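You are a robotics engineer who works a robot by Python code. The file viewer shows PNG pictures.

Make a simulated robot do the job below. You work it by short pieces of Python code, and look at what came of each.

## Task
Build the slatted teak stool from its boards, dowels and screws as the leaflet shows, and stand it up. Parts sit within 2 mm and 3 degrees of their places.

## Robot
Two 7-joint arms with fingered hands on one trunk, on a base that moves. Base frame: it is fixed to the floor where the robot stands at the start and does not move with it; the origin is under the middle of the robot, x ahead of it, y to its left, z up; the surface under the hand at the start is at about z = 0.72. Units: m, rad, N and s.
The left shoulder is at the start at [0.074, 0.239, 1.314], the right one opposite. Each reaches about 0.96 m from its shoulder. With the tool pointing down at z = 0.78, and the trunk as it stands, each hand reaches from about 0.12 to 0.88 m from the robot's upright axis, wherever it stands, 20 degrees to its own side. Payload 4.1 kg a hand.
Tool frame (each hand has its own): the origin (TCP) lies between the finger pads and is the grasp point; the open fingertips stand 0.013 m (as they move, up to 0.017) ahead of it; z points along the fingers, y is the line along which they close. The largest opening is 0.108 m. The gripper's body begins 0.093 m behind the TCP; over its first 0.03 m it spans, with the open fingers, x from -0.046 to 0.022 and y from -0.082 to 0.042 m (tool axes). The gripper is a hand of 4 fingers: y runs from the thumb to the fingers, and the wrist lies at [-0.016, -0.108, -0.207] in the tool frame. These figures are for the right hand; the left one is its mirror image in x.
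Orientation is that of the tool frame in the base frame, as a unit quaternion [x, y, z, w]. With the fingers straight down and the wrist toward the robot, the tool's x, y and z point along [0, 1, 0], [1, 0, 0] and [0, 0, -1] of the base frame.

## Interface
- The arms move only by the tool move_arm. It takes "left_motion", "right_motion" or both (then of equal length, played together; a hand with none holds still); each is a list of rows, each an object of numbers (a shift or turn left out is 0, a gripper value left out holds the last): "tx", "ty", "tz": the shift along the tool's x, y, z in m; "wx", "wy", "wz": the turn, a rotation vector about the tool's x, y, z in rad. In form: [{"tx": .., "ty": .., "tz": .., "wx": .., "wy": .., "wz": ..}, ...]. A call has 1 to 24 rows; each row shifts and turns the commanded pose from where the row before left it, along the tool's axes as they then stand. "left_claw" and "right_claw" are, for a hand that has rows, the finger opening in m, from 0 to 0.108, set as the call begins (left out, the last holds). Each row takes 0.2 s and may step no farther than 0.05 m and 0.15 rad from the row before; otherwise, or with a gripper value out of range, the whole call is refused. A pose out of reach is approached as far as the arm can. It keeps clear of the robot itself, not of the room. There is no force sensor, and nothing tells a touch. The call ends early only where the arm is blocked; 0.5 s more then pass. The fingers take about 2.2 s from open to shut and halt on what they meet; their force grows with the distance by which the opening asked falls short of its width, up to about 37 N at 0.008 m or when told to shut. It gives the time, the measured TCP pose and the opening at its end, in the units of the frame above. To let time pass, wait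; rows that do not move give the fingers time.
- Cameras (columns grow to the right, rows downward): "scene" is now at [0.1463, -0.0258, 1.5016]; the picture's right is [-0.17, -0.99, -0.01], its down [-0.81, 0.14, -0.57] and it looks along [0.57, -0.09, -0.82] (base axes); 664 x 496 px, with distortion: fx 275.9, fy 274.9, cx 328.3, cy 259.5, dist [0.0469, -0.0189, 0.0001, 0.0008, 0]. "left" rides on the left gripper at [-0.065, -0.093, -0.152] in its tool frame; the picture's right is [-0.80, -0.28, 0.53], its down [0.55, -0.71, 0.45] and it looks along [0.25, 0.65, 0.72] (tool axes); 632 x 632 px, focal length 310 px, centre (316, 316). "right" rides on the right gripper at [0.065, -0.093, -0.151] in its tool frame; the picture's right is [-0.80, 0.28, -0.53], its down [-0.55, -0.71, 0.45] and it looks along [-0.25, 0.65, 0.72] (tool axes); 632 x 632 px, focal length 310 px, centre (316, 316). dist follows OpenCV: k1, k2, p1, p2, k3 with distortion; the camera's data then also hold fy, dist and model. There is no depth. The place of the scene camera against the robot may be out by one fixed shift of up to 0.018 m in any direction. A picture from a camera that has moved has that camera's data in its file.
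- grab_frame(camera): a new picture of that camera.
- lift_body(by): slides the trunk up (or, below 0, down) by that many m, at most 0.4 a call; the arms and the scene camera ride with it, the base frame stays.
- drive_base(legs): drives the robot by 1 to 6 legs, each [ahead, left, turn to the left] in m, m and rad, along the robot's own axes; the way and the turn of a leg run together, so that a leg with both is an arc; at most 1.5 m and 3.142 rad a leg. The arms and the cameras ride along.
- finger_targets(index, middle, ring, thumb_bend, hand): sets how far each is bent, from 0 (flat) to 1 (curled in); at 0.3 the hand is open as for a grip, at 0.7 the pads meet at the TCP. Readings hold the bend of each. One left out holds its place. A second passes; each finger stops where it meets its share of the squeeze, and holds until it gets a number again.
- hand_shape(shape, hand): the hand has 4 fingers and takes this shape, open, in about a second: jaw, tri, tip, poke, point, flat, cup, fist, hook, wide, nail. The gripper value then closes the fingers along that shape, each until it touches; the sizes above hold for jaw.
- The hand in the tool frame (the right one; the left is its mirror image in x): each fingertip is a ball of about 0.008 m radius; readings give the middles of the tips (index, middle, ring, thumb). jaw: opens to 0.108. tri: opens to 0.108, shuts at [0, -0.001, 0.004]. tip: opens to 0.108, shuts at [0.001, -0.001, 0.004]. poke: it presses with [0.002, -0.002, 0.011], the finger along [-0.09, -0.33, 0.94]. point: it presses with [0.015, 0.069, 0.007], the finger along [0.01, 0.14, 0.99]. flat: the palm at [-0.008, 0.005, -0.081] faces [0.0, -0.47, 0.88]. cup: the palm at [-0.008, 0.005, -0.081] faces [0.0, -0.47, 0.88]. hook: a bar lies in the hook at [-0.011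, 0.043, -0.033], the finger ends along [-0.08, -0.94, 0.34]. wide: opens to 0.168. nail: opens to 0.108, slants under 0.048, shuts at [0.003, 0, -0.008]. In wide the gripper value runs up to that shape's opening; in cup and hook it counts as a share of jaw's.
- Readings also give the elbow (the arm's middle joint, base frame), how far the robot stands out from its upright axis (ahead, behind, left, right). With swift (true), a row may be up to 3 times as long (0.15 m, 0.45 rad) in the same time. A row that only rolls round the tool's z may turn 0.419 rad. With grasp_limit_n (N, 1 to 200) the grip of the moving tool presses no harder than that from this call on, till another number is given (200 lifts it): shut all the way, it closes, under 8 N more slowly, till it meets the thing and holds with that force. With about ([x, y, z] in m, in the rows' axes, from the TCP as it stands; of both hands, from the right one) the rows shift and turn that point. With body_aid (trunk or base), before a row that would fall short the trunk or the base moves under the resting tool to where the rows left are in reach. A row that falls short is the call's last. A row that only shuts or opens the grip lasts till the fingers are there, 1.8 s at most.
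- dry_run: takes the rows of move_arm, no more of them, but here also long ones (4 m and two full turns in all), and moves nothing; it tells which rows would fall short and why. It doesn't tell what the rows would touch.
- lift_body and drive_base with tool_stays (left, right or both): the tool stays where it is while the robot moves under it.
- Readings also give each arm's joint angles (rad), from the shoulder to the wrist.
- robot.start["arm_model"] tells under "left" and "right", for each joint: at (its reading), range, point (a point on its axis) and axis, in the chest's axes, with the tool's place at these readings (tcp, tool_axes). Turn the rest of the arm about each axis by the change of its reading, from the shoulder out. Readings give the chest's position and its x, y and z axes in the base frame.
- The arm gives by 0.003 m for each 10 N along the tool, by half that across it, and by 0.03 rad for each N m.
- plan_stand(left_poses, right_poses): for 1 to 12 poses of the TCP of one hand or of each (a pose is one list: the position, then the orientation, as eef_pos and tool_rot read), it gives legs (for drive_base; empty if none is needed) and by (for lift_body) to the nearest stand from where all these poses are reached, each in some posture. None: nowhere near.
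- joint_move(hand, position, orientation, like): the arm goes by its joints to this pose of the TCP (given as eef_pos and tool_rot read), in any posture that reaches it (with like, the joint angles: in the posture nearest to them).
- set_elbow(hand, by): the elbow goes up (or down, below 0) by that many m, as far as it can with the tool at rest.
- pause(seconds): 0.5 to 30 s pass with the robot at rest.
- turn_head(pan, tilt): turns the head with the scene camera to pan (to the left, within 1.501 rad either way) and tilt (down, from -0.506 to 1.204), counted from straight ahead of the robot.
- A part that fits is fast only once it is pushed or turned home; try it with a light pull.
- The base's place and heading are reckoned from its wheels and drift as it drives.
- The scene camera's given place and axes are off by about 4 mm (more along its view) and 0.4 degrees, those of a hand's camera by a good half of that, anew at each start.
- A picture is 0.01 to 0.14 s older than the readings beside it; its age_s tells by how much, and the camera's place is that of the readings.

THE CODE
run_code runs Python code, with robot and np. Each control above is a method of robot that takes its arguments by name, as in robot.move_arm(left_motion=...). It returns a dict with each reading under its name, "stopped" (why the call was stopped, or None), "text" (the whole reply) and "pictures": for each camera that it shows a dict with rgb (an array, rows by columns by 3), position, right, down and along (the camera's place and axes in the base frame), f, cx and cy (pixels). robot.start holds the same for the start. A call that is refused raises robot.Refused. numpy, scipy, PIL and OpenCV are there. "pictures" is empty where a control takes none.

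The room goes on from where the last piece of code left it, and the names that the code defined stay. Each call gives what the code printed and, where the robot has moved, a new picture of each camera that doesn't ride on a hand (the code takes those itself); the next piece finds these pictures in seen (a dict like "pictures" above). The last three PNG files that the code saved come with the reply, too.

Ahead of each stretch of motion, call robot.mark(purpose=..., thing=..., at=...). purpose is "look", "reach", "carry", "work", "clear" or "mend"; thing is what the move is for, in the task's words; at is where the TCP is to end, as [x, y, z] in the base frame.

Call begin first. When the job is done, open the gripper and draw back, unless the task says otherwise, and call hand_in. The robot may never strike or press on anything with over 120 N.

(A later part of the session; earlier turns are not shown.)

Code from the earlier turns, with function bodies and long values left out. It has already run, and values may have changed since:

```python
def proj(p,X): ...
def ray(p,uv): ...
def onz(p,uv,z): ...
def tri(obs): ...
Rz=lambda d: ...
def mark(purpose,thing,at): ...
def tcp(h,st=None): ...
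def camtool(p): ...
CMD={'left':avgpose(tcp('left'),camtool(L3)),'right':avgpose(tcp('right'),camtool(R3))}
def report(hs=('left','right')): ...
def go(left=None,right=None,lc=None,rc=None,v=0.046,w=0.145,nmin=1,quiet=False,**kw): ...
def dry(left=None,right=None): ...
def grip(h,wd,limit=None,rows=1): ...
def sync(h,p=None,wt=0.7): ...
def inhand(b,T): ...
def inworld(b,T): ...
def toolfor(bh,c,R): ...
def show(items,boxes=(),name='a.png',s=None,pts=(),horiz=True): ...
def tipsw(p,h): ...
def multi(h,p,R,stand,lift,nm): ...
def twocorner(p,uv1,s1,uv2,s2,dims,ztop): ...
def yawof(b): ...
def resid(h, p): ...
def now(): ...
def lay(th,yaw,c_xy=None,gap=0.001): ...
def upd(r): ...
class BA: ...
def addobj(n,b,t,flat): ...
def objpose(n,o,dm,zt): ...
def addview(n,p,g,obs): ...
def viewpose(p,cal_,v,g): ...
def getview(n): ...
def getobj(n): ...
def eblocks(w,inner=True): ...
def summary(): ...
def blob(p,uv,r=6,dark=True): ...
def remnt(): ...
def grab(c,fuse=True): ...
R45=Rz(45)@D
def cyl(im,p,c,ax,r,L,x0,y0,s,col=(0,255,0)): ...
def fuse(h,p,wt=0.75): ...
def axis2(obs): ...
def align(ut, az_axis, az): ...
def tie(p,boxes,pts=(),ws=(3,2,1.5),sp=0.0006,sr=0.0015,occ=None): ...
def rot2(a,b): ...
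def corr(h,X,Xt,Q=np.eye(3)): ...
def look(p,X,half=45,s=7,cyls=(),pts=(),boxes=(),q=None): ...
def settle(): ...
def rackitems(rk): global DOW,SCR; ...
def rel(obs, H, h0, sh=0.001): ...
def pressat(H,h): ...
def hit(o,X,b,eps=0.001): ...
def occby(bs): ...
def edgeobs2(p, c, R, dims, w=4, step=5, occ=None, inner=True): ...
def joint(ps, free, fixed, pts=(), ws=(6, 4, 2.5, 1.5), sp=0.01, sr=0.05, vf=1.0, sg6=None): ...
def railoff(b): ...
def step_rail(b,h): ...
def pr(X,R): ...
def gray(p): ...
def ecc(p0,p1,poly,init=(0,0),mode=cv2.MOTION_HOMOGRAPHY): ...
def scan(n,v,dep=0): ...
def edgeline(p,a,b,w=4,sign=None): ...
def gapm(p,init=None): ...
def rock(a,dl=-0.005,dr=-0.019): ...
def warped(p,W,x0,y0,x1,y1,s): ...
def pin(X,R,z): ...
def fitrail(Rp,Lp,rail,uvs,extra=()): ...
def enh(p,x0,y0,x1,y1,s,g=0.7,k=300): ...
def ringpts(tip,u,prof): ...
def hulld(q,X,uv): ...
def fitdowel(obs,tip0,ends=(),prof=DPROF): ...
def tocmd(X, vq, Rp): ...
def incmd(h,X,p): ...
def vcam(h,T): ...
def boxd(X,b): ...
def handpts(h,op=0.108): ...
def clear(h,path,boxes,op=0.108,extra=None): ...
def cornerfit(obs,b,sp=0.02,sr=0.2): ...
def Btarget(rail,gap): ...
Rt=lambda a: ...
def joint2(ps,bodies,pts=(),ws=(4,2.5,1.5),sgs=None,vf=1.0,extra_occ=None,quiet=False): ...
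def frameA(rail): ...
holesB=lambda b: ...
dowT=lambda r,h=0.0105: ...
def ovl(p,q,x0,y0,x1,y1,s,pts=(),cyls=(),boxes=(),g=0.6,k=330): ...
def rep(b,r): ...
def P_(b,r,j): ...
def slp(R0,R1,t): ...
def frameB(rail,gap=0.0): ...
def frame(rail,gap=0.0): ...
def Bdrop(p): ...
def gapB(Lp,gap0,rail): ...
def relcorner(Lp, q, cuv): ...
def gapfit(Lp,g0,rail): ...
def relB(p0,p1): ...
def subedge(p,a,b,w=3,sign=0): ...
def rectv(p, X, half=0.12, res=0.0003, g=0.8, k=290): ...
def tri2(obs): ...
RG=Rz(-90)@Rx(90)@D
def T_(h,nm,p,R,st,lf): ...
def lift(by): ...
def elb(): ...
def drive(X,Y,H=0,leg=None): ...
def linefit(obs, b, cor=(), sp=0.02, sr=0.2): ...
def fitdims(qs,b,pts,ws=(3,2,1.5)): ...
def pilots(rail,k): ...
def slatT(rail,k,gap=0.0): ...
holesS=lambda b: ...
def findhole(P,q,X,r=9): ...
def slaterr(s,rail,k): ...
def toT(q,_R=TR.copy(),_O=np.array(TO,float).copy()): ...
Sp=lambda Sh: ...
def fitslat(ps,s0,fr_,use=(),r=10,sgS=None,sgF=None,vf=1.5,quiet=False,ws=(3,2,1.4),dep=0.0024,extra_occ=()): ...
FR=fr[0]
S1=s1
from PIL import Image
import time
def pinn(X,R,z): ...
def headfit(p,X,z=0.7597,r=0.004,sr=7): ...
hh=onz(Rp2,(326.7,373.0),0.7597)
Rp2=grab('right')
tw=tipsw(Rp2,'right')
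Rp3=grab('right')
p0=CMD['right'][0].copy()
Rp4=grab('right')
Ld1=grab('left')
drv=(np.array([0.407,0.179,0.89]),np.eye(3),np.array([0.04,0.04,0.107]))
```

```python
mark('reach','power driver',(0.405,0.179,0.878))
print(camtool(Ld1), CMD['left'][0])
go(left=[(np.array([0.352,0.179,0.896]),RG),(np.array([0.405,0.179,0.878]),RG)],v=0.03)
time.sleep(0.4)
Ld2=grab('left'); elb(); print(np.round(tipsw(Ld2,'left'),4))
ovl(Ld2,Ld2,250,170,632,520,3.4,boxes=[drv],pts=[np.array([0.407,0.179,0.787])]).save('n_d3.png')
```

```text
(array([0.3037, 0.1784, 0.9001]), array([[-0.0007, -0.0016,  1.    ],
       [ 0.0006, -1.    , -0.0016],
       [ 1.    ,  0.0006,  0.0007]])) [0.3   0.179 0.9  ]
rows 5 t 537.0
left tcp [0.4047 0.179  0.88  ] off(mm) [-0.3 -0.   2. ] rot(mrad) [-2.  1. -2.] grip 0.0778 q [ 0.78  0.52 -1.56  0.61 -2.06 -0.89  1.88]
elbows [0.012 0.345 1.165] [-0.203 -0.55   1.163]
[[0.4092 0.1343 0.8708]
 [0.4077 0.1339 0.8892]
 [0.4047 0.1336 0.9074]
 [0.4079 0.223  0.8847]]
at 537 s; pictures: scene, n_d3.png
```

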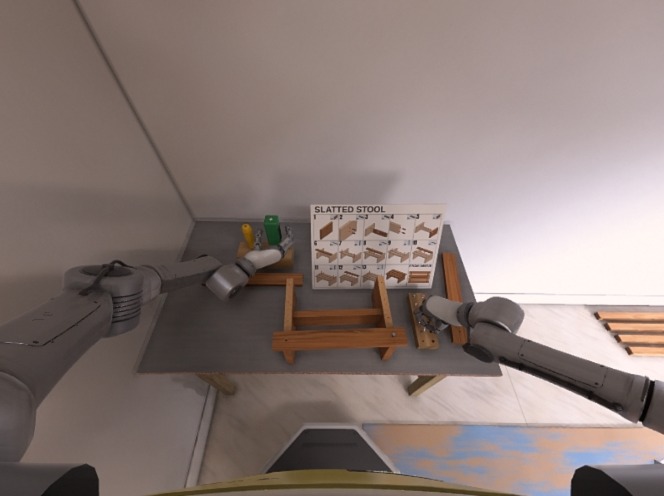

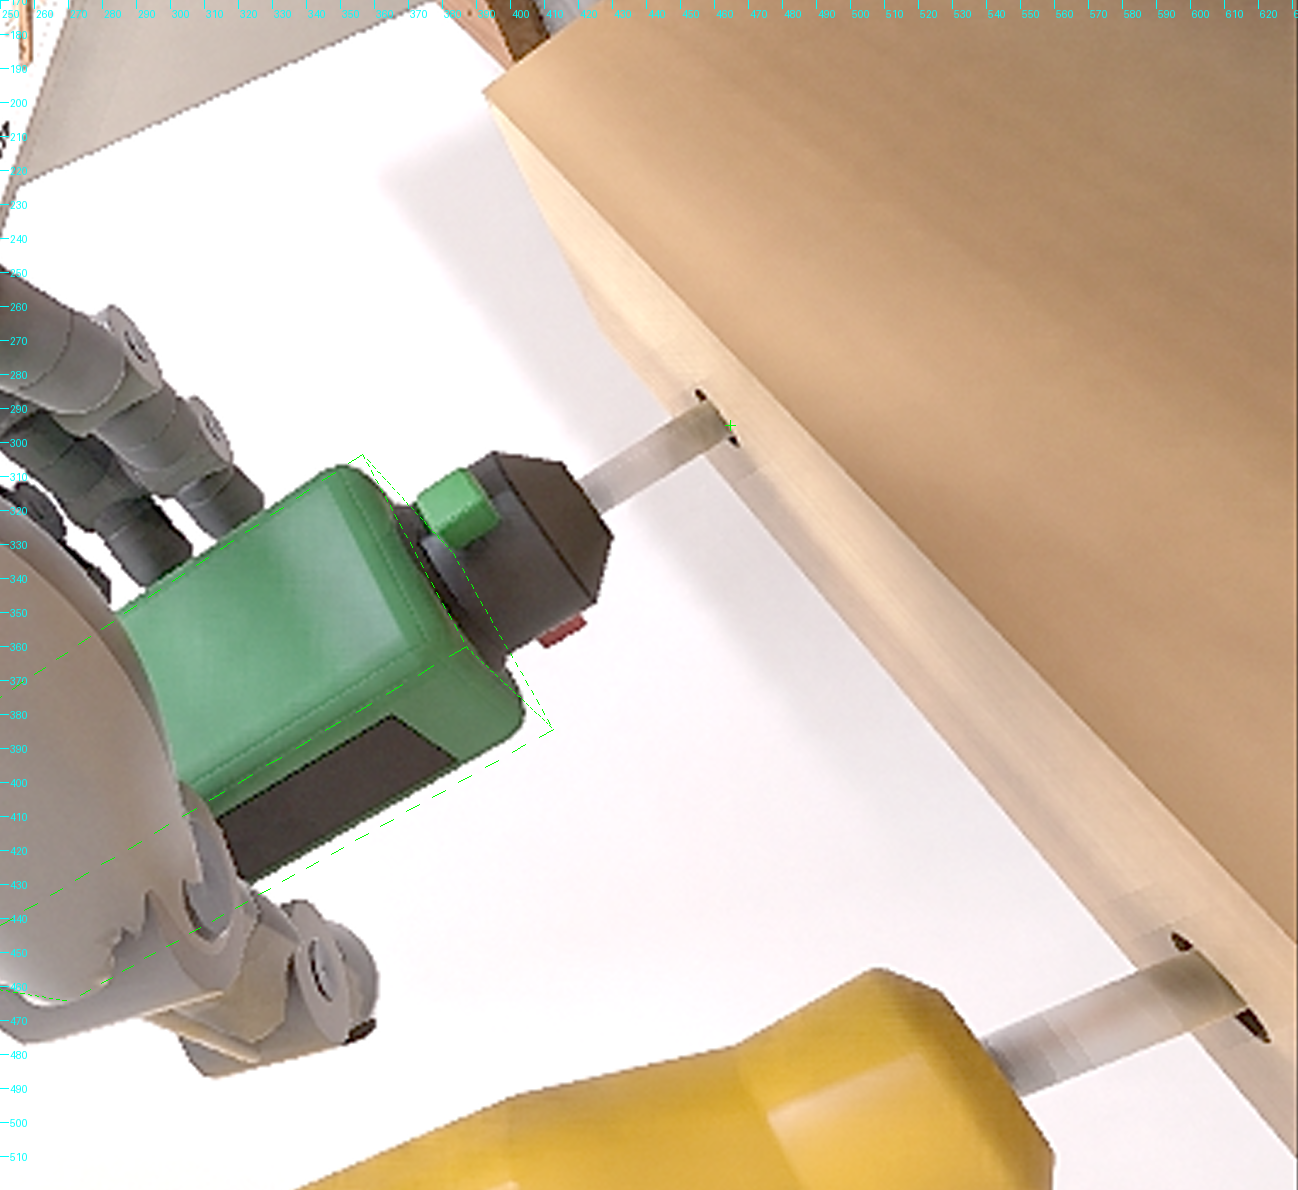

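```python
HB,r=tri([(Ld1,(515.5,345.6)),(Ld2,(460.5,293.0))]); print(HB,r)
grip('left',0.025,limit=200)
time.sleep(0.3)
Ld3=grab('left'); print(np.round(tipsw(Ld3,'left'),4))
DRV_CMD=(CMD['left'][0].copy(),CMD['left'][1].copy()); DRV_T=camtool(Ld3)
mark('carry','power driver',(0.15,0.21,1.03))
go(left=[(DRV_CMD[0]+[0,0,0.075],RG)],v=0.02)
time.sleep(0.3)
Ld4=grab('left'); print(Ld4['st']['left_grip_width'])
W=Image.new('RGB',(1400,700))
for i,p in enumerate([Ld3,Ld4]): W.paste(enh(p,260,180,610,530,2,0.8),(i*700,0))
W.save('n_d4.png')
```

```text
[0.3999 0.1807 0.7886] [array([-0.7,  0.5]), array([ 1. , -0.8])]
left grip 0.029 bend [0.59, 0.59, 0.59, 0.55] tips [[-0.0072, 0.0229, 0.0035], [0.01, 0.0234, 0.0048], [0.0277, 0.0228, -0.0001], [0.0022, -0.028, 0.0032]]
[[0.4094 0.1561 0.8723]
 [0.4107 0.1555 0.8895]
 [0.4058 0.1561 0.9072]
 [0.4091 0.207  0.8818]]
rows 5 t 540.2
left tcp [0.4042 0.1786 0.9548] off(mm) [-0.8 -0.4  1.8] rot(mrad) [ 2.  3. -1.] grip 0.0299 q [ 0.82  0.72 -1.51  1.   -1.95 -0.74  1.7 ]
0.0299
at 540 s; pictures: scene, n_d4.png
```

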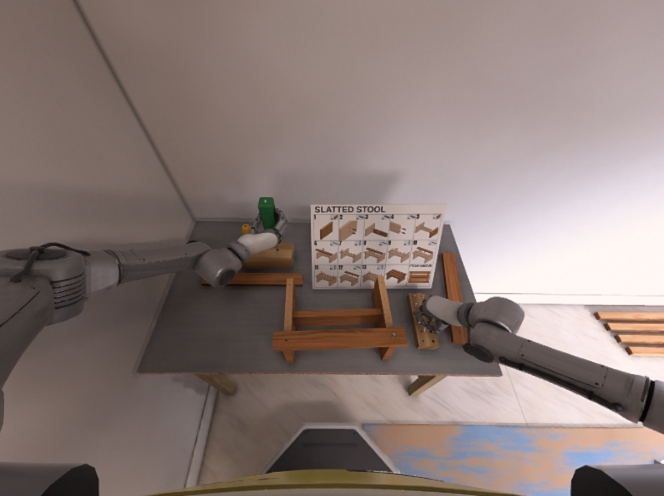

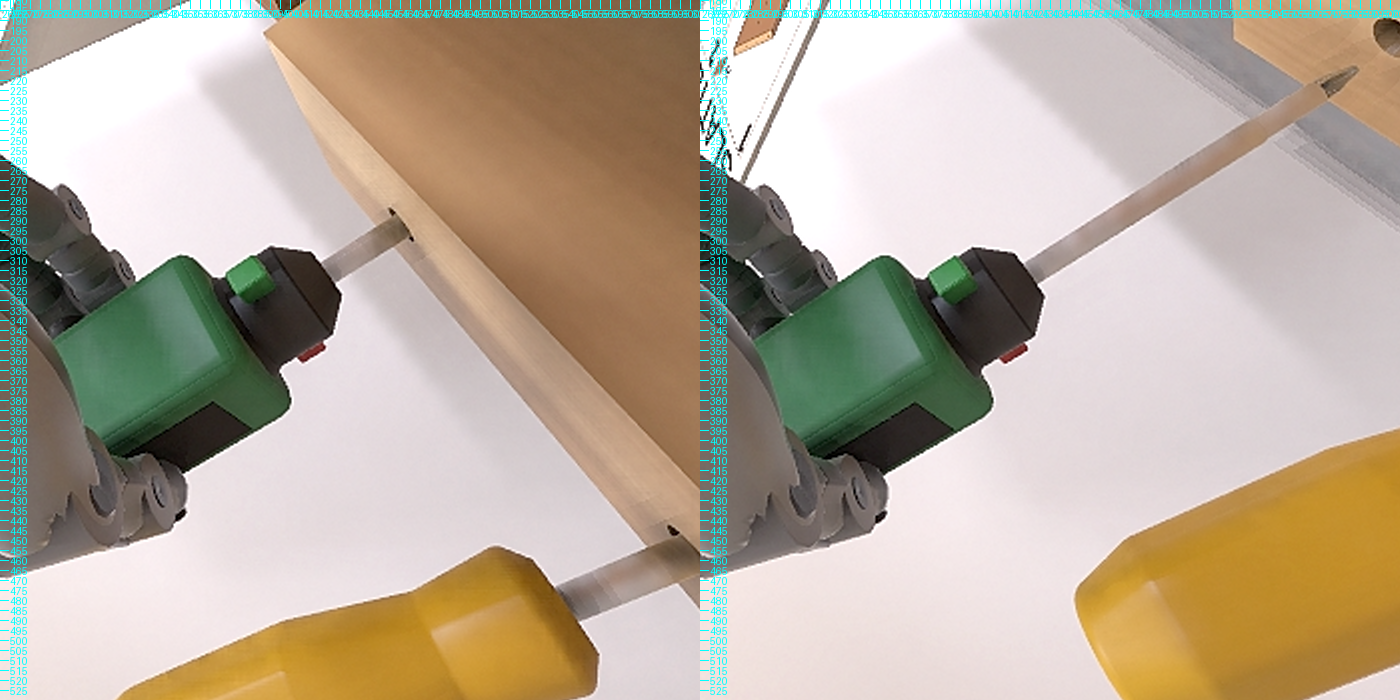

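```python
T4=camtool(Ld4)
def intool(T,X): return T[1].T@(X-T[0])
hb_t=intool(DRV_T,np.array([0.402,0.180,0.788])); print(hb_t)
# bit plane from left picture
r1=ray(Ld4,(428,317)); r2=ray(Ld4,(589,213.5)); print(r1)
c=Ld4['position']
def atrange(p,uv,rho):
    r=ray(p,uv); r=r[1] if isinstance(r,tuple) else r
    return p['position']+r*rho/np.linalg.norm(r[:2])
rho=np.linalg.norm((np.array([0.402,0.180])-Ld3['position'][:2]))
for uv in [(428,317),(500,270.5),(589,213.5)]: print(intool(T4,atrange(Ld4,uv,rho)))
def fakecam(h,P,R):
    p=dict(Ld4 if h=='left' else Rp4); T=camtool(p); Q=R@T[1].T
    q=dict(p); q['position']=P+Q@(p['position']-T[0])
    for k in ['right','down','along']: q[k]=Q@p[k]
    return q
Hl=np.array([0.0495,0.1085,0.866])
for P,yw in [((0.15,0.24,1.03),-10),((0.15,0.22,1.0),-25),((0.17,0.20,1.0),-35),((0.20,0.20,1.04),-45),((0.12,0.23,1.03),-25),((0.18,0.21,1.04),-30)]:
    q=fakecam('left',np.array(P),Rz(yw)@RG); print(P,yw,q['position'],proj(q,Hl),proj(q,Hl+[0,0,0.045]))
    T_('left','w',np.array(P),Rz(yw)@RG,(-0.346,-0.021),0.09)
```

```text
[-0.0915 -0.0009 -0.004 ]
[ 0.8574 -0.5133 -0.0372]
[-0.0706 -0.0031 -0.0026]
[-0.1115 -0.0023 -0.003 ]
[-0.1554 -0.0017 -0.0034]
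(0.15, 0.24, 1.03) -10 [0.0163 0.3573 0.9656] [403.1138  -0.9861] [341.5151  56.0463]
  w            left  [-0.3  0.4 -0.1  1.8 -1.   0.8 -0.2] err 0.000 0.00 mg 0.76 j4 elb [-0.37  0.38  1.06]
(0.15, 0.22, 1.0) -25 [0.0512 0.3679 0.9356] [383.0684  89.4067] [330.237  134.7484]
  w            left  [-0.2  0.6 -0.2  1.6 -0.8  1.  -0.3] err 0.000 0.00 mg 0.95 j4 elb [-0.32  0.42  1.08]
(0.17, 0.2, 1.0) -35 [0.0984 0.3628 0.9356] [381.4895  86.0088] [328.4357 131.7791]
  w            left  [-0.   0.7 -0.3  1.5 -0.8  1.1 -0.4] err 0.000 0.00 mg 0.91 j6 elb [-0.26  0.44  1.09]
(0.2, 0.2, 1.04) -45 [0.1577 0.3728 0.9756] [415.2917  43.0206] [363.0867  88.7183]
  w            left  [ 0.1  0.8 -0.5  1.4 -0.6  1.2 -0.4] err 0.000 0.00 mg 0.80 j6 elb [-0.19  0.47  1.12]
(0.12, 0.23, 1.03) -25 [0.0212 0.3779 0.9656] [436.328  102.3916] [383.8309 144.6836]
  w            left  [-0.3  0.6 -0.2  1.7 -0.8  1.  -0.3] err 0.000 0.00 mg 0.81 j4 elb [-0.35  0.43  1.09]
(0.18, 0.21, 1.04) -30 [0.0945 0.366  0.9756] [419.4391  11.8087] [360.3728  64.9956]
  w            left  [-0.1  0.7 -0.3  1.6 -0.8  1.  -0.3] err 0.000 0.00 mg 0.93 j4 elb [-0.27  0.45  1.09]
at 540 s; pictures: none, as the robot has not moved
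```

```python
BIT=np.array([-0.1554,-0.002,-0.0033])
hpL=np.array(handpts('left',0.03)); hpR=np.array(handpts('right',0.01)); print(hpL.shape,hpR.shape, hpL.min(0),hpL.max(0))
from scipy.spatial.distance import cdist
def hh_dist(PL,RL,PR,RR): return cdist(hpL[:,:3]@RL.T+PL,hpR[:,:3]@RR.T+PR).min()
for P,yw in [((0.22,0.22,0.96),-25),((0.19,0.23,0.96),-20),((0.17,0.24,0.96),-15),((0.15,0.25,0.96),-5),((0.2,0.22,0.95),-20)]:
    R=Rz(yw)@RG; q=fakecam('left',np.array(P),R); print(P,yw,q['position'],proj(q,Hl),proj(q,Hl+[0,0,0.045]),'wrist',np.array(P)+R@[0.016,-0.108,-0.207],hh_dist(np.array(P),R,np.array([0.052,0.107,0.9]),R45))
pathR=[(np.array([0.11,-0.275,0.90]),R45),(np.array([0.09,-0.22,0.94]),R45),(np.array([0.055,0.05,0.93]),R45),(np.array([0.052,0.107,0.915]),R45)]
dry(right=pathR)
dry(left=[(np.array([0.33,0.19,0.96]),RG),(np.array([0.19,0.23,0.96]),Rz(-20)@RG)])
```

```text
(17, 3) (17, 3) [-0.08  -0.145 -0.207] [0.05  0.045 0.004]
(0.22, 0.22, 0.96) -25 [0.1212 0.3679 0.8956] [272.2791  27.5846] [221.2253  79.8218] wrist [0.078  0.4054 0.976 ] 0.08462488671979763
(0.19, 0.23, 0.96) -20 [0.0787 0.3687 0.8956] [291.9072  58.2365] [241.0448 107.6199] wrist [0.0324 0.4023 0.976 ] 0.07168668069013107
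(0.17, 0.24, 0.96) -15 [0.047  0.3685 0.8956] [300.5106  72.0296] [249.9599 119.9675] wrist [-0.002   0.3979  0.976 ] 0.06955301169354286
(0.15, 0.25, 0.96) -5 [0.0066 0.3552 0.8956] [299.0059  65.9389] [246.2404 116.3826] wrist [-0.0468  0.3756  0.976 ] 0.06436442411406758
(0.2, 0.22, 0.95) -20 [0.0887 0.3587 0.8856] [269.3865  50.3828] [217.105  102.7825] wrist [0.0424 0.3923 0.966 ] 0.06516970616434957
14 every row is in reach
right fingertips at the last pose, as now bent (base frame): [[0.865, 0.178, 0.923], [0.851, 0.169, 0.974], [0.843, 0.153, 0.981], [0.849, 0.181, 0.924]]
6 every row is in reach
left fingertips at the last pose, as now bent (base frame): [[1.011, 0.114, 0.951], [1.011, 0.114, 0.97], [1.01, 0.118, 0.987], [1.061, 0.126, 0.962]]
at 540 s; pictures: scene
```

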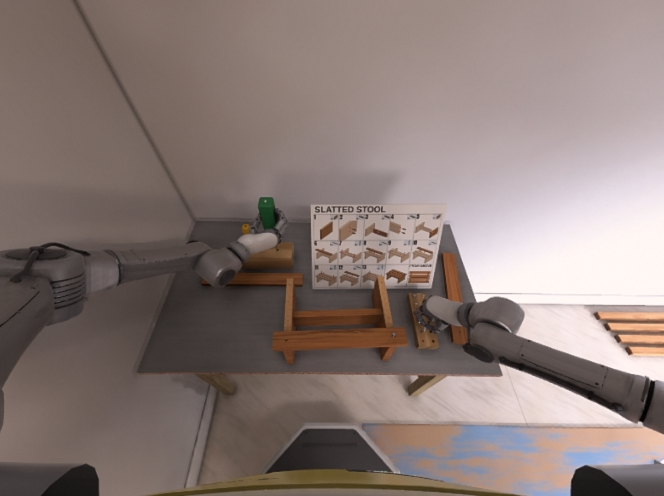

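```python
mark('carry','screw and power driver',(0.052,0.107,0.912))
WAIT=(np.array([0.21,0.23,0.96]),Rz(-20)@RG)
pathR[-1]=(np.array([0.054,0.110,0.912]),R45)
go(left=[(np.array([0.33,0.19,0.96]),RG),WAIT],right=pathR,lc=0.015,v=0.032)
time.sleep(0.4)
Rs1=grab('right'); Ls1=grab('left'); elb()
tw=tipsw(Rs1,'right'); m=(tw[0]+tw[3])/2; print(m, Rs1['st']['right_fingertips'],Rs1['st']['right_grip_width'])
print(proj(Rs1,Hl),proj(Ls1,Hl),proj(Ls1,m),proj(Ls1,m+[0,0,-0.036]))
enh(Rs1,255,345,335,425,15,0.55).save('n_t1r.png')
u=proj(Ls1,m+[0,0,-0.025]).astype(int)
enh(Ls1,u[0]-50,max(u[1]-50,0),u[0]+50,max(u[1]-50,0)+100,12,0.7).save('n_t1l.png')
```

```text
NOTE: stopped in row 16 (left hand): the arm was blocked; the commanded pose is now the measured one
t: 544.5
left_eef_pos: [1.0317, 0.0362, 0.9638]
left_tool_rot: [0.58, -0.404, 0.583, 0.402]
left_grip_width: 0.0268
left_shape: jaw
left_bend: [0.59, 0.59, 0.59, 0.55]
left_fingertips: [[-0.0101, 0.0227, 0.004], [0.01, 0.0234, 0.0048], [0.0278, 0.0231, -0.0002], [0.0029, -0.0295, 0.0025]]
left_joint angles: [0.717, 0.956, -1.58, 1.396, -2.042, -0.813, 1.597]
left_elbow: [1.1253, 0.4562, 1.2385]
right_eef_pos: [0.7381, 0.0922, 0.9353]
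right_tool_rot: [0.784, 0.621, 0.0, 0.002]
right_grip_width: 0.0
right_shape: nail
right_bend: [0.73, 0.98, 0.99, 0.3]
right_fingertips: [[0.0027, 0.0074, -0.0072
left tcp [0.2638 0.1826 0.9638] off(mm) [0. 0. 0.] rot(mrad) [0. 0. 0.] grip 0.0268 q [ 0.72  0.96 -1.58  1.4  -2.04 -0.81  1.6 ]
right tcp [ 0.0615 -0.0374  0.9353] off(mm) [0. 0. 0.] rot(mrad) [0. 0. 0.] grip 0.0 q [ 0.24  0.56 -1.1   2.22  0.15 -1.19  0.55]
elbows [-0.044  0.484  1.238] [-0.168 -0.438  1.082]
[ 0.0605 -0.0341  0.9429] [[0.0027, 0.0074, -0.0072], [-0.0099, -0.005, -0.059], [-0.0271, -0.0071, -0.0661], [0.002, -0.0062, -0.0089]] 0.0
[198.3942 248.1193] [ 133.9327 -285.3866] [133.8298  19.1482] [166.4582 -20.4318]
at 544 s; pictures: scene, n_t1r.png, n_t1l.png
```

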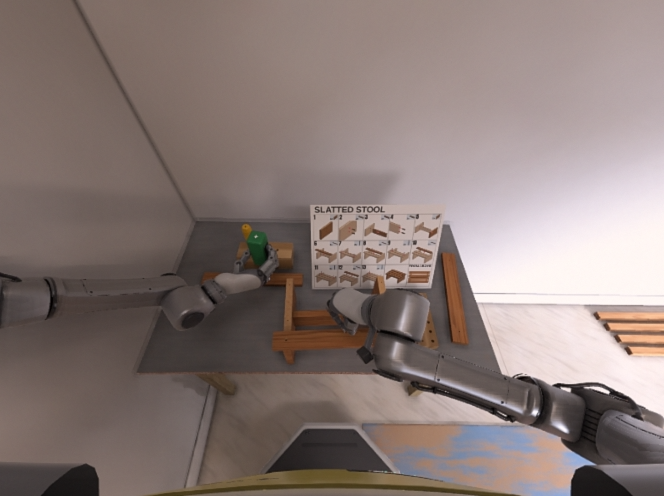

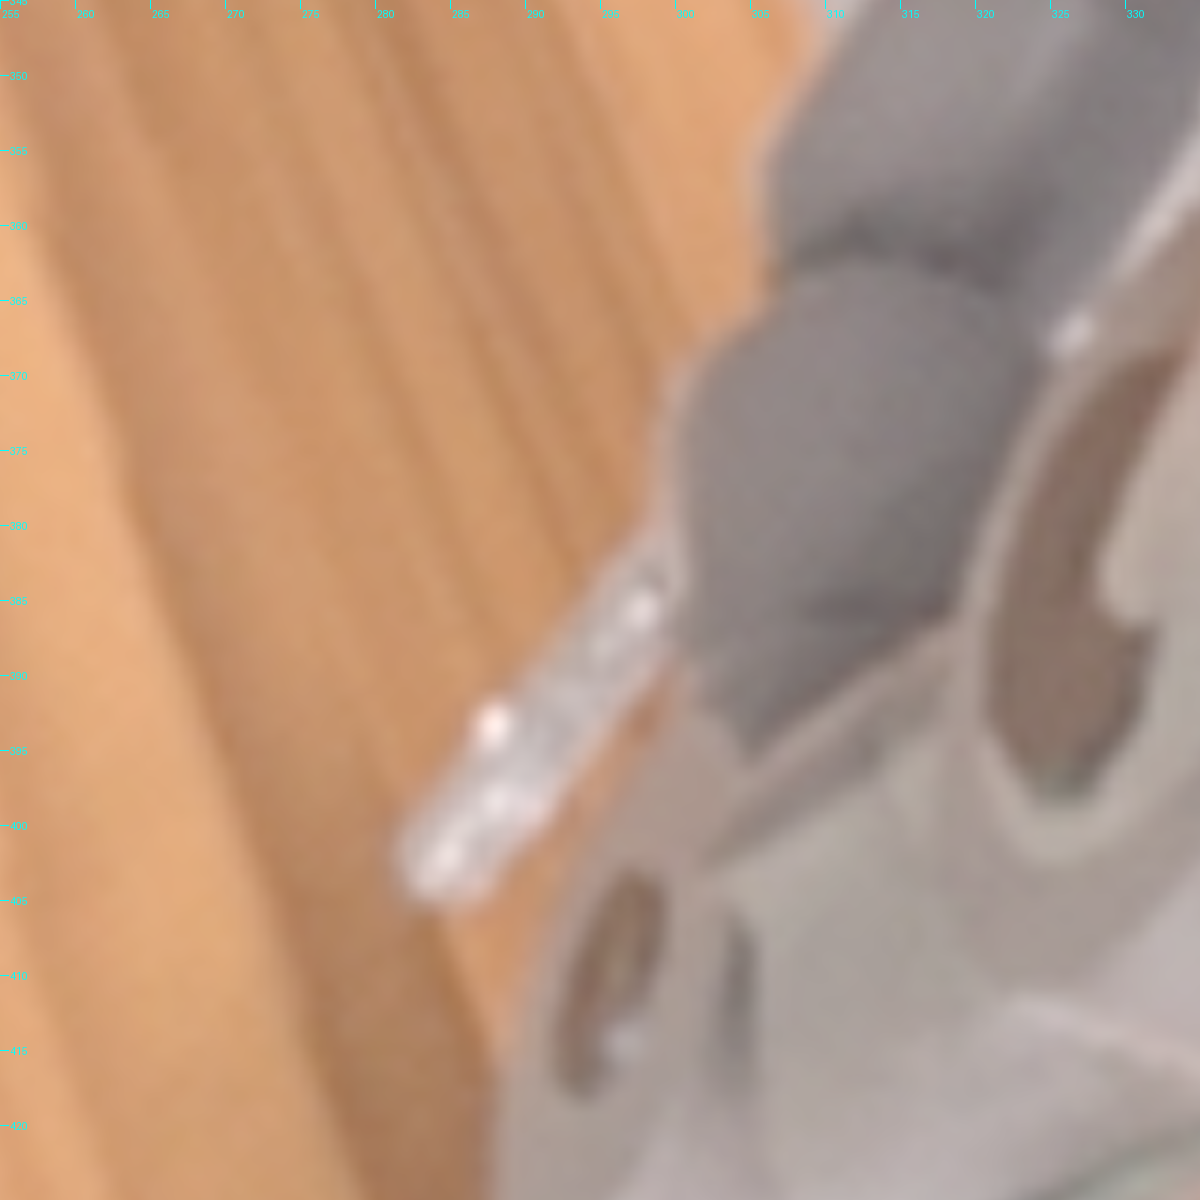

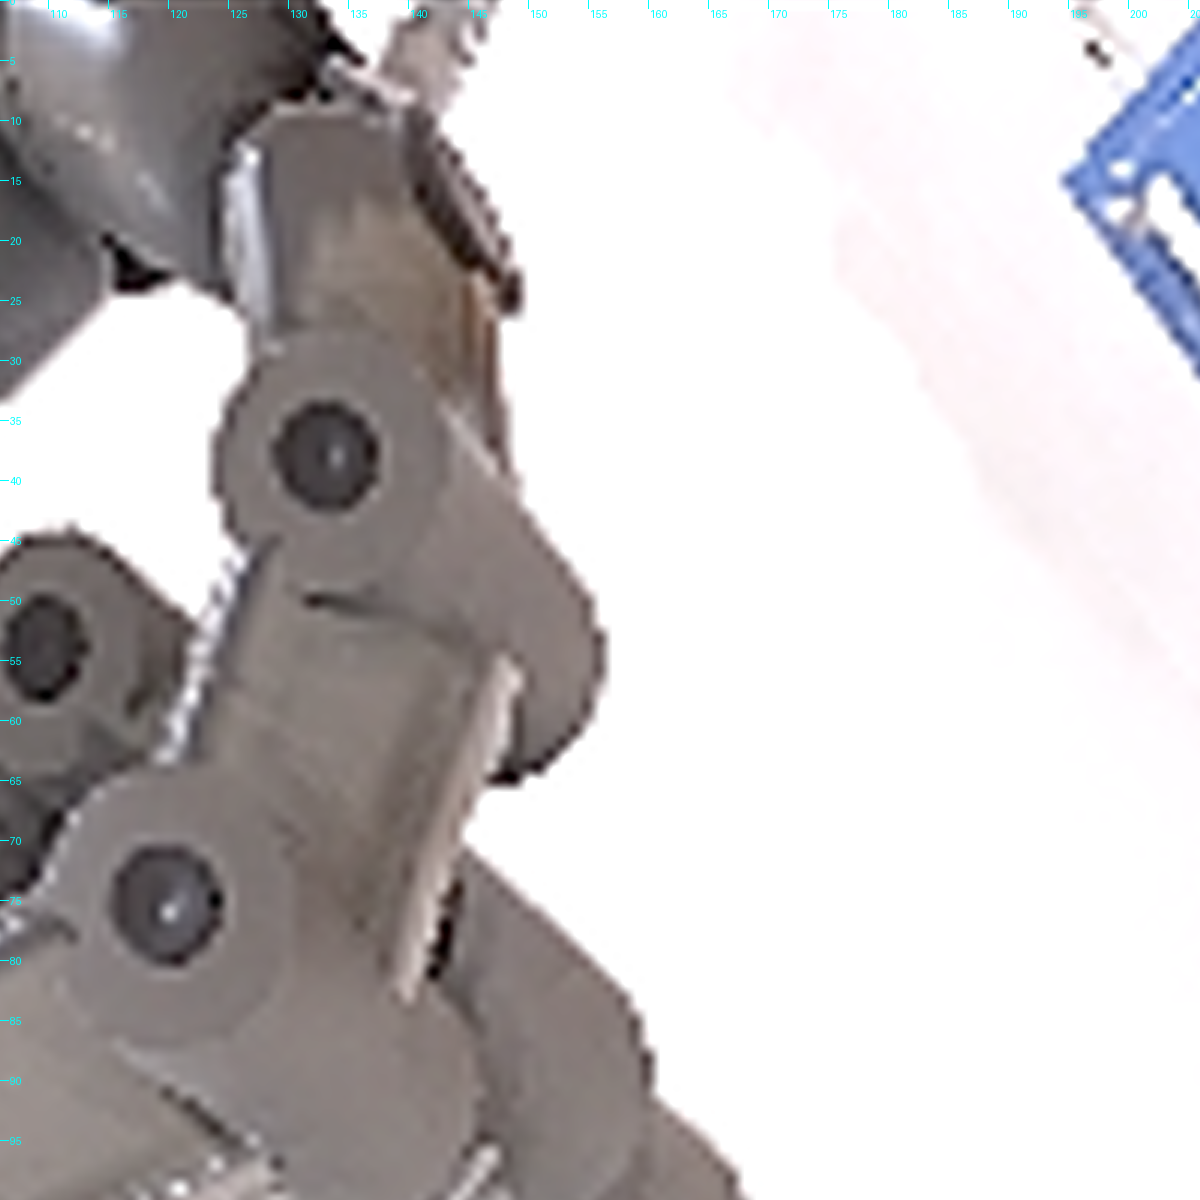

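```python
def rdir(p,uv):
    r=ray(p,uv); r=r[1] if isinstance(r,tuple) else r
    return r/np.linalg.norm(r)
nR=np.cross(rdir(Rs1,(298.3,384.3)),rdir(Rs1,(284.6,402.5)))
for a,b in [((139.5,6.5),(143.0,0.0)),((139.5,6.5),(143.5,0.0)),((139.5,6.5),(144.0,0.0))]:
    nL=np.cross(rdir(Ls1,a),rdir(Ls1,b)); d=np.cross(nR,nL); d/=np.linalg.norm(d); d*=-np.sign(d[2]); print(d,np.degrees(np.arccos(-d[2])))
Ss=grab('scene'); u=proj(Ss,m); print(u)
enh(Ss,int(u[0])-25,int(u[1])-20,int(u[0])+25,int(u[1])+30,16,0.7).save('n_t1s.png')
ovl(Ls1,Ls1,120,0,160,24,30,pts=[m,tw[0],tw[3]],g=0.8).save('n_t1l2.png')
r=robot.dry_run(left_motion=[{'tz':-0.01}]); print({k:v for k,v in r.items() if k!='pictures'})
```

```text
[-0.218  -0.3599 -0.9072] 24.883632250960353
[-0.1712 -0.3377 -0.9256] 22.247551062956617
[-0.1276 -0.3162 -0.9401] 19.93886896858136
[339.8448 323.7368]
{'stopped': None, 'text': 'every row is in reach\nleft fingertips at the last pose, as now bent (base frame): [[1.011, 0.036, 0.953], [1.011, 0.036, 0.973], [1.009, 0.04, 0.991], [1.059, 0.056, 0.965]]', 'every row is in reach': '', 'left fingertips at the last pose, as now bent (base frame)': [[1.011, 0.036, 0.953], [1.011, 0.036, 0.973], [1.009, 0.04, 0.991], [1.059, 0.056, 0.965]]}
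at 544 s; pictures: scene, n_t1s.png, n_t1l2.png
```

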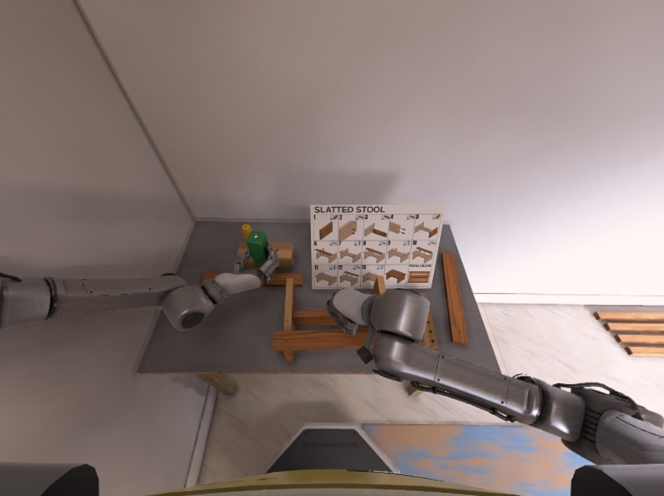

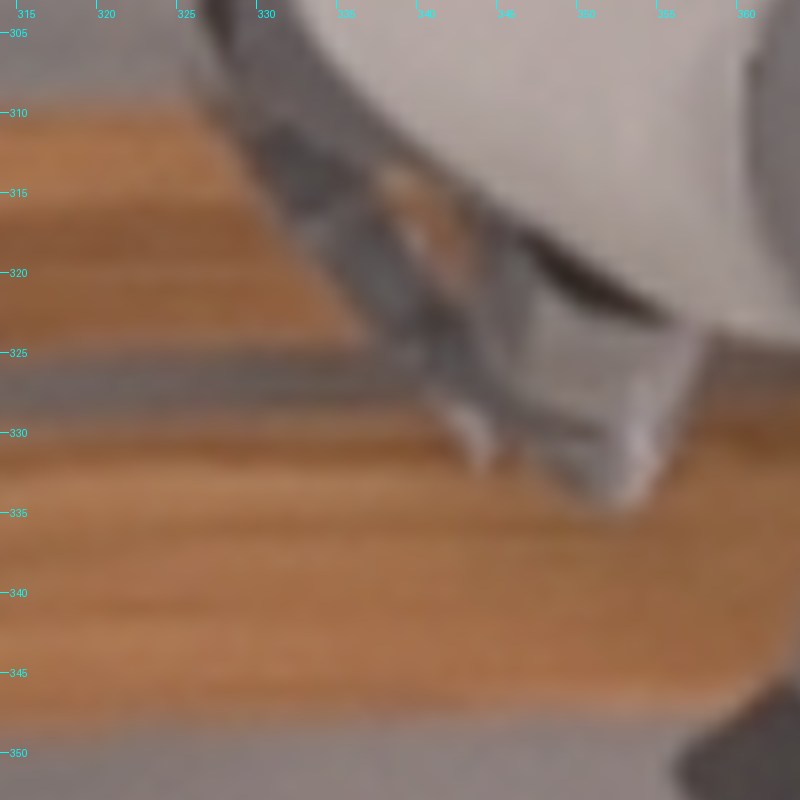

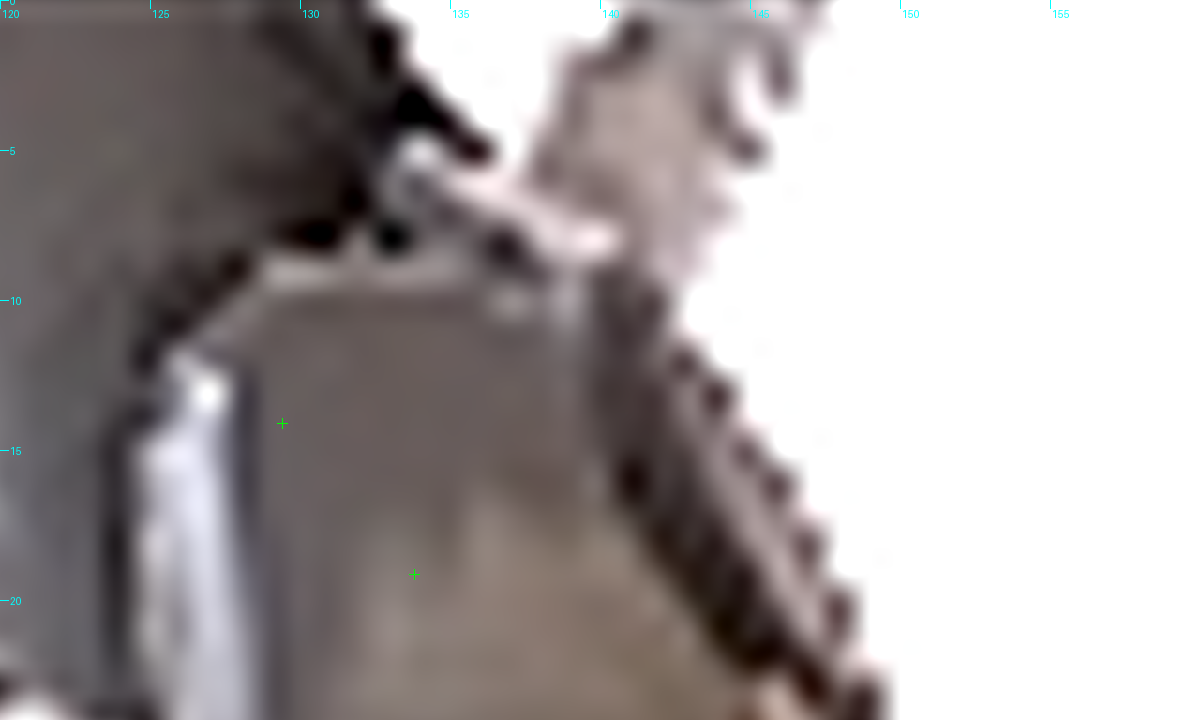

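```python
TR_=camtool(Rs1)
for dz in [-0.006,-0.0075,-0.009]:
  for uvh in [(305.5,374.8),(307,372.8)]:
    hd=onz(Rs1,uvh,m[2]+dz); r=rdir(Rs1,(285,402)); c=Rs1['position']
    b=r@(hd-c); disc=b*b-((hd-c)@(hd-c)-0.0345**2); t=b+np.sqrt(disc); tp=c+t*r
    print(dz,uvh,intool(TR_,hd),(tp-hd)/0.0345,intool(TR_,tp))
from scipy.spatial.transform import Rotation as Rot
def align(a,b):
    a=a/np.linalg.norm(a); b=b/np.linalg.norm(b); v=np.cross(a,b); s=np.linalg.norm(v)
    return Rot.from_rotvec(v/s*np.arctan2(s,a@b)).as_matrix() if s>1e-9 else np.eye(3)
d=np.array([-0.19,-0.34,-0.92]); Rt=align(d,np.array([0,0,-1.]))@TR_[1]
Ls1b=grab('left'); print(proj(Ls1b,m), camtool(Ls1b)[0],camtool(Ls1)[0])
for P in [(0.07,-0.01,0.975),(0.09,0.0,0.96),(0.10,0.02,0.96),(0.085,-0.02,0.95),(0.11,0.03,0.95)]:
    print(P,proj(Ls1b,np.array(P)),proj(Ls1b,np.array(P)+[0,0,-0.038]))
dry(right=[(np.array([0.09,-0.01,0.96]),Rt),(np.array([0.05,0.107,0.91]),Rt),(np.array([0.05,0.107,0.885]),Rt)])
```

```text
-0.006 (305.5, 374.8) [ 0.0052 -0.0008 -0.0021] [ 0.0271 -0.2346 -0.9717] [-0.0011 -0.0059  0.0315]
-0.006 (307, 372.8) [ 0.0048  0.0009 -0.0021] [-0.0207 -0.2607 -0.9652] [-0.001  -0.006   0.0312]
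-0.0075 (305.5, 374.8) [ 0.0046  0.0002 -0.0006] [ 0.0212 -0.2379 -0.9711] [-0.0016 -0.0052  0.0329]
-0.0075 (307, 372.8) [ 0.0042  0.0019 -0.0006] [-0.0274 -0.2642 -0.9641] [-0.0015 -0.0053  0.0327]
-0.009 (305.5, 374.8) [0.0041 0.0011 0.0009] [ 0.0153 -0.2411 -0.9704] [-0.0021 -0.0045  0.0344]
-0.009 (307, 372.8) [0.0036 0.0028 0.001 ] [-0.034  -0.2678 -0.9629] [-0.002  -0.0046  0.0342]
[133.8298  19.1482] [0.2641 0.1833 0.9643] [0.2641 0.1833 0.9643]
(0.07, -0.01, 0.975) [107.9294  63.8591] [142.1761  22.892 ]
(0.09, 0.0, 0.96) [142.66   76.616] [178.3987  36.2163]
(0.1, 0.02, 0.96) [148.1991  91.3127] [185.8776  49.6711]
(0.085, -0.02, 0.95) [152.1301  60.1113] [186.6545  20.8443]
(0.11, 0.03, 0.95) [167.3625  95.7239] [206.7609  53.3679]
10 every row is in reach
right fingertips at the last pose, as now bent (base frame): [[0.86, 0.179, 0.896], [0.826, 0.169, 0.937], [0.817, 0.153, 0.941], [0.845, 0.182, 0.892]]
at 544 s; pictures: scene
```

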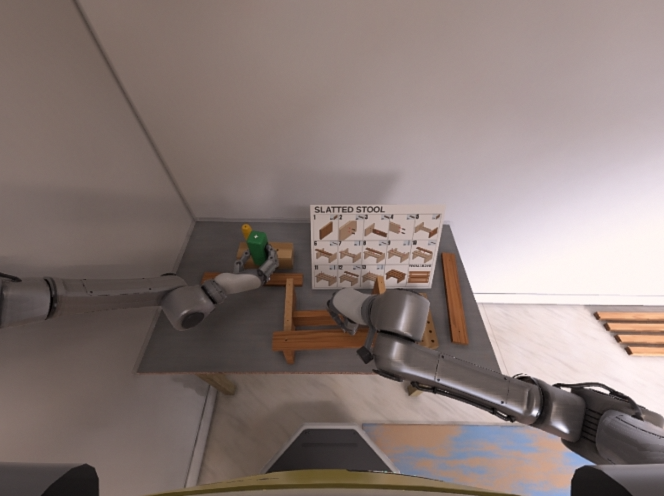

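```python
mark('carry','screw',(0.05,0.108,0.89))
d=np.array([-0.1,-0.3,-0.95]); Rt=align(d,np.array([0,0,-1.]))@R45
go(right=[(np.array([0.088,0.03,0.95]),Rt)],v=0.03,w=0.1)
time.sleep(0.4)
Rs2=grab('right'); Ls2=grab('left')
tw=tipsw(Rs2,'right'); m=(tw[0]+tw[3])/2; print(m, Rs2['st']['right_fingertips'],Rs2['st']['right_grip_width'])
u=proj(Ls2,m+[0,0,-0.022]).astype(int); print(proj(Ls2,m))
enh(Rs2,265,360,325,420,15,0.55).save('n_t2r.png')
enh(Ls2,u[0]-40,max(u[1]-40,0),u[0]+40,max(u[1]-40,0)+80,14,1.3).save('n_t2l.png')
```

```text
rows 5 t 546.8
right tcp [0.0866 0.03   0.9489] off(mm) [-1.4  0.  -1.1] rot(mrad) [4. 3. 3.] grip 0.0 q [ 0.18  0.48 -1.04  2.11  0.1  -0.83  0.55]
[0.084  0.0301 0.9575] [[0.0033, 0.0071, -0.0069], [-0.0102, -0.0034, -0.0596], [-0.0268, -0.0052, -0.0677], [0.0023, -0.0063, -0.0087]] 0.0
[127.0436  68.4232]
at 547 s; pictures: scene, n_t2r.png, n_t2l.png
```

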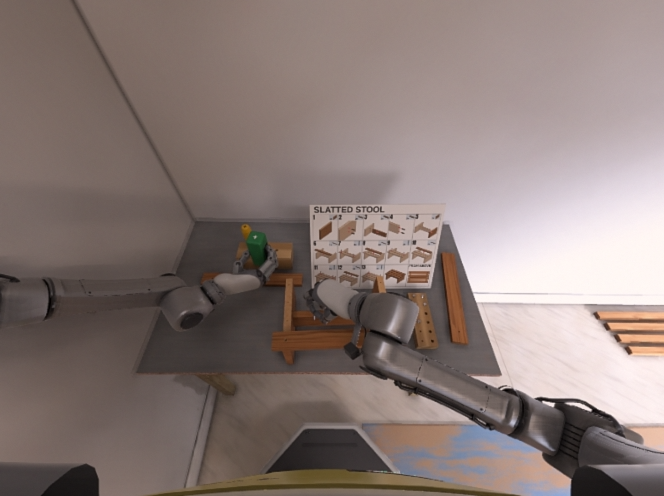

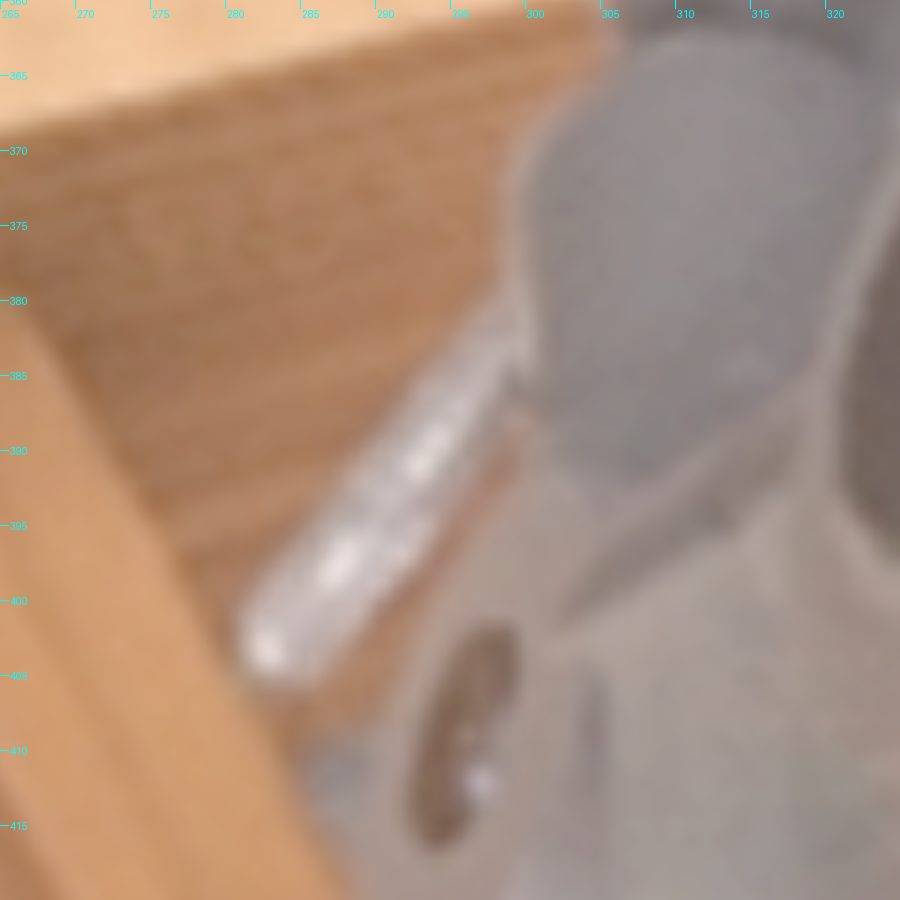

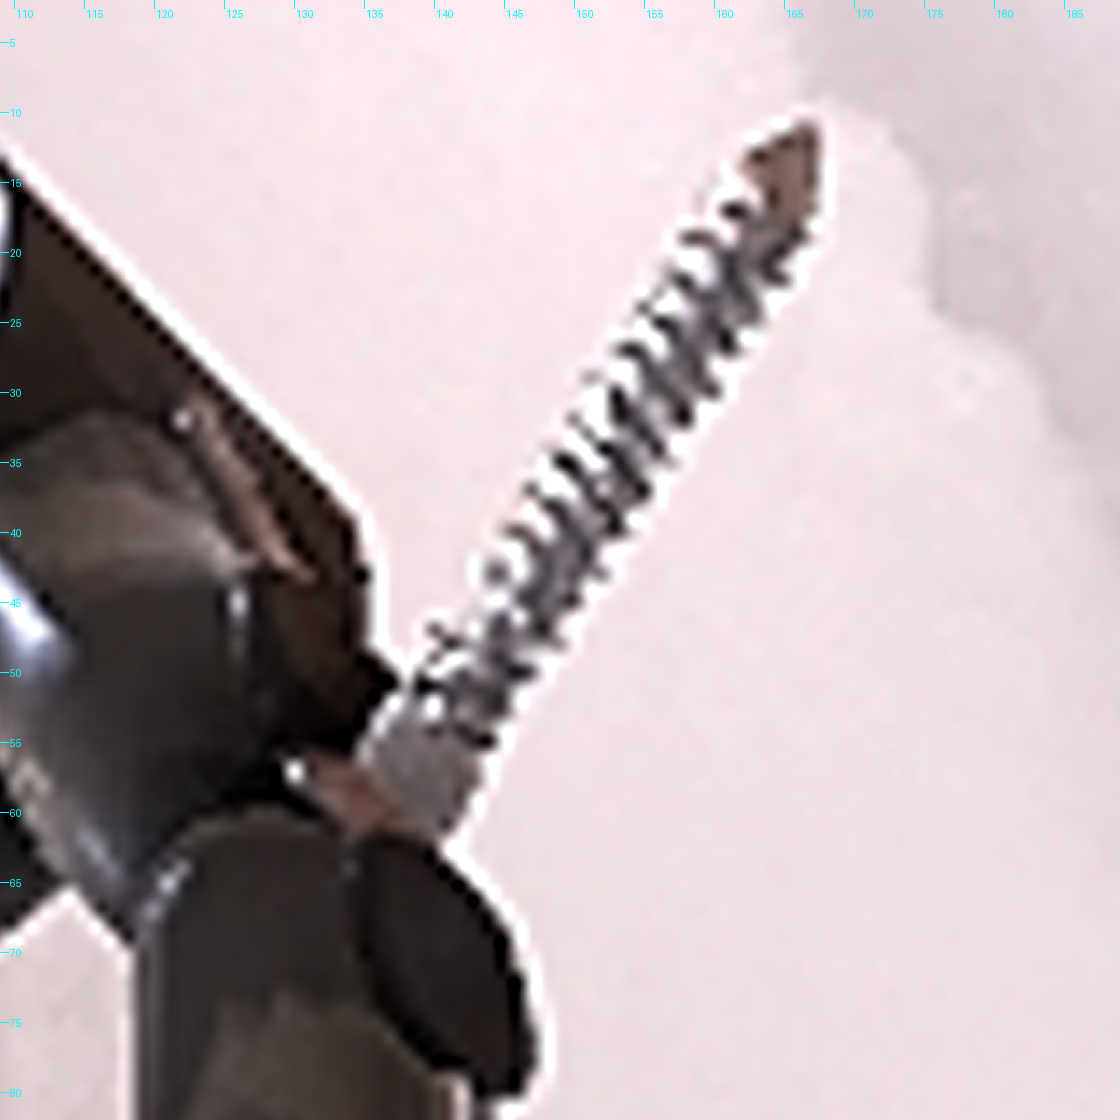

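```python
def axis2(pA,a0,a1,pB,b0,b1):
    nA=np.cross(rdir(pA,a0),rdir(pA,a1)); nB=np.cross(rdir(pB,b0),rdir(pB,b1))
    d=np.cross(nA,nB); d/=np.linalg.norm(d); return d*-np.sign(d[2])
d=axis2(Rs2,(298.3,383.5),(284.2,402.8),Ls2,(138.7,57),(166.8,11.3)); print(d)
ce,r=tri([(Rs2,(284.2,402.8)),(Ls2,(164.5,15.2))]); print(ce,r)
hd,r=tri([(Rs2,(305.5,373.8)),(Ls2,(135.7,61.8))]); print(hd,r,np.linalg.norm(ce-hd))
TR_=camtool(Rs2); print(intool(TR_,ce),intool(TR_,hd), TR_[1].T@d)
print(proj(Rs2,Hl))
u=proj(Rs2,Hl).astype(int)
ovl(Rs2,Rs2,u[0]-80,u[1]-80,u[0]+80,u[1]+80,7,boxes=[S1,frame(FR)[1]],pts=[Hl]).save('n_t2h.png')
```

```text
[-0.1359 -0.0846 -0.9871]
[0.083  0.0343 0.9187] [array([-1.9,  0.9]), array([0.7, 3.1])]
[0.0856 0.035  0.9492] [array([ 0.5, -0.3]), array([-0.1, -0.7])] 0.03070444598020678
[ 0.0007 -0.0085  0.0302] [0.0038 0.0025 0.0017] [-0.1033 -0.4289  0.8974]
[175.9702 371.164 ]
at 547 s; pictures: n_t2h.png
```

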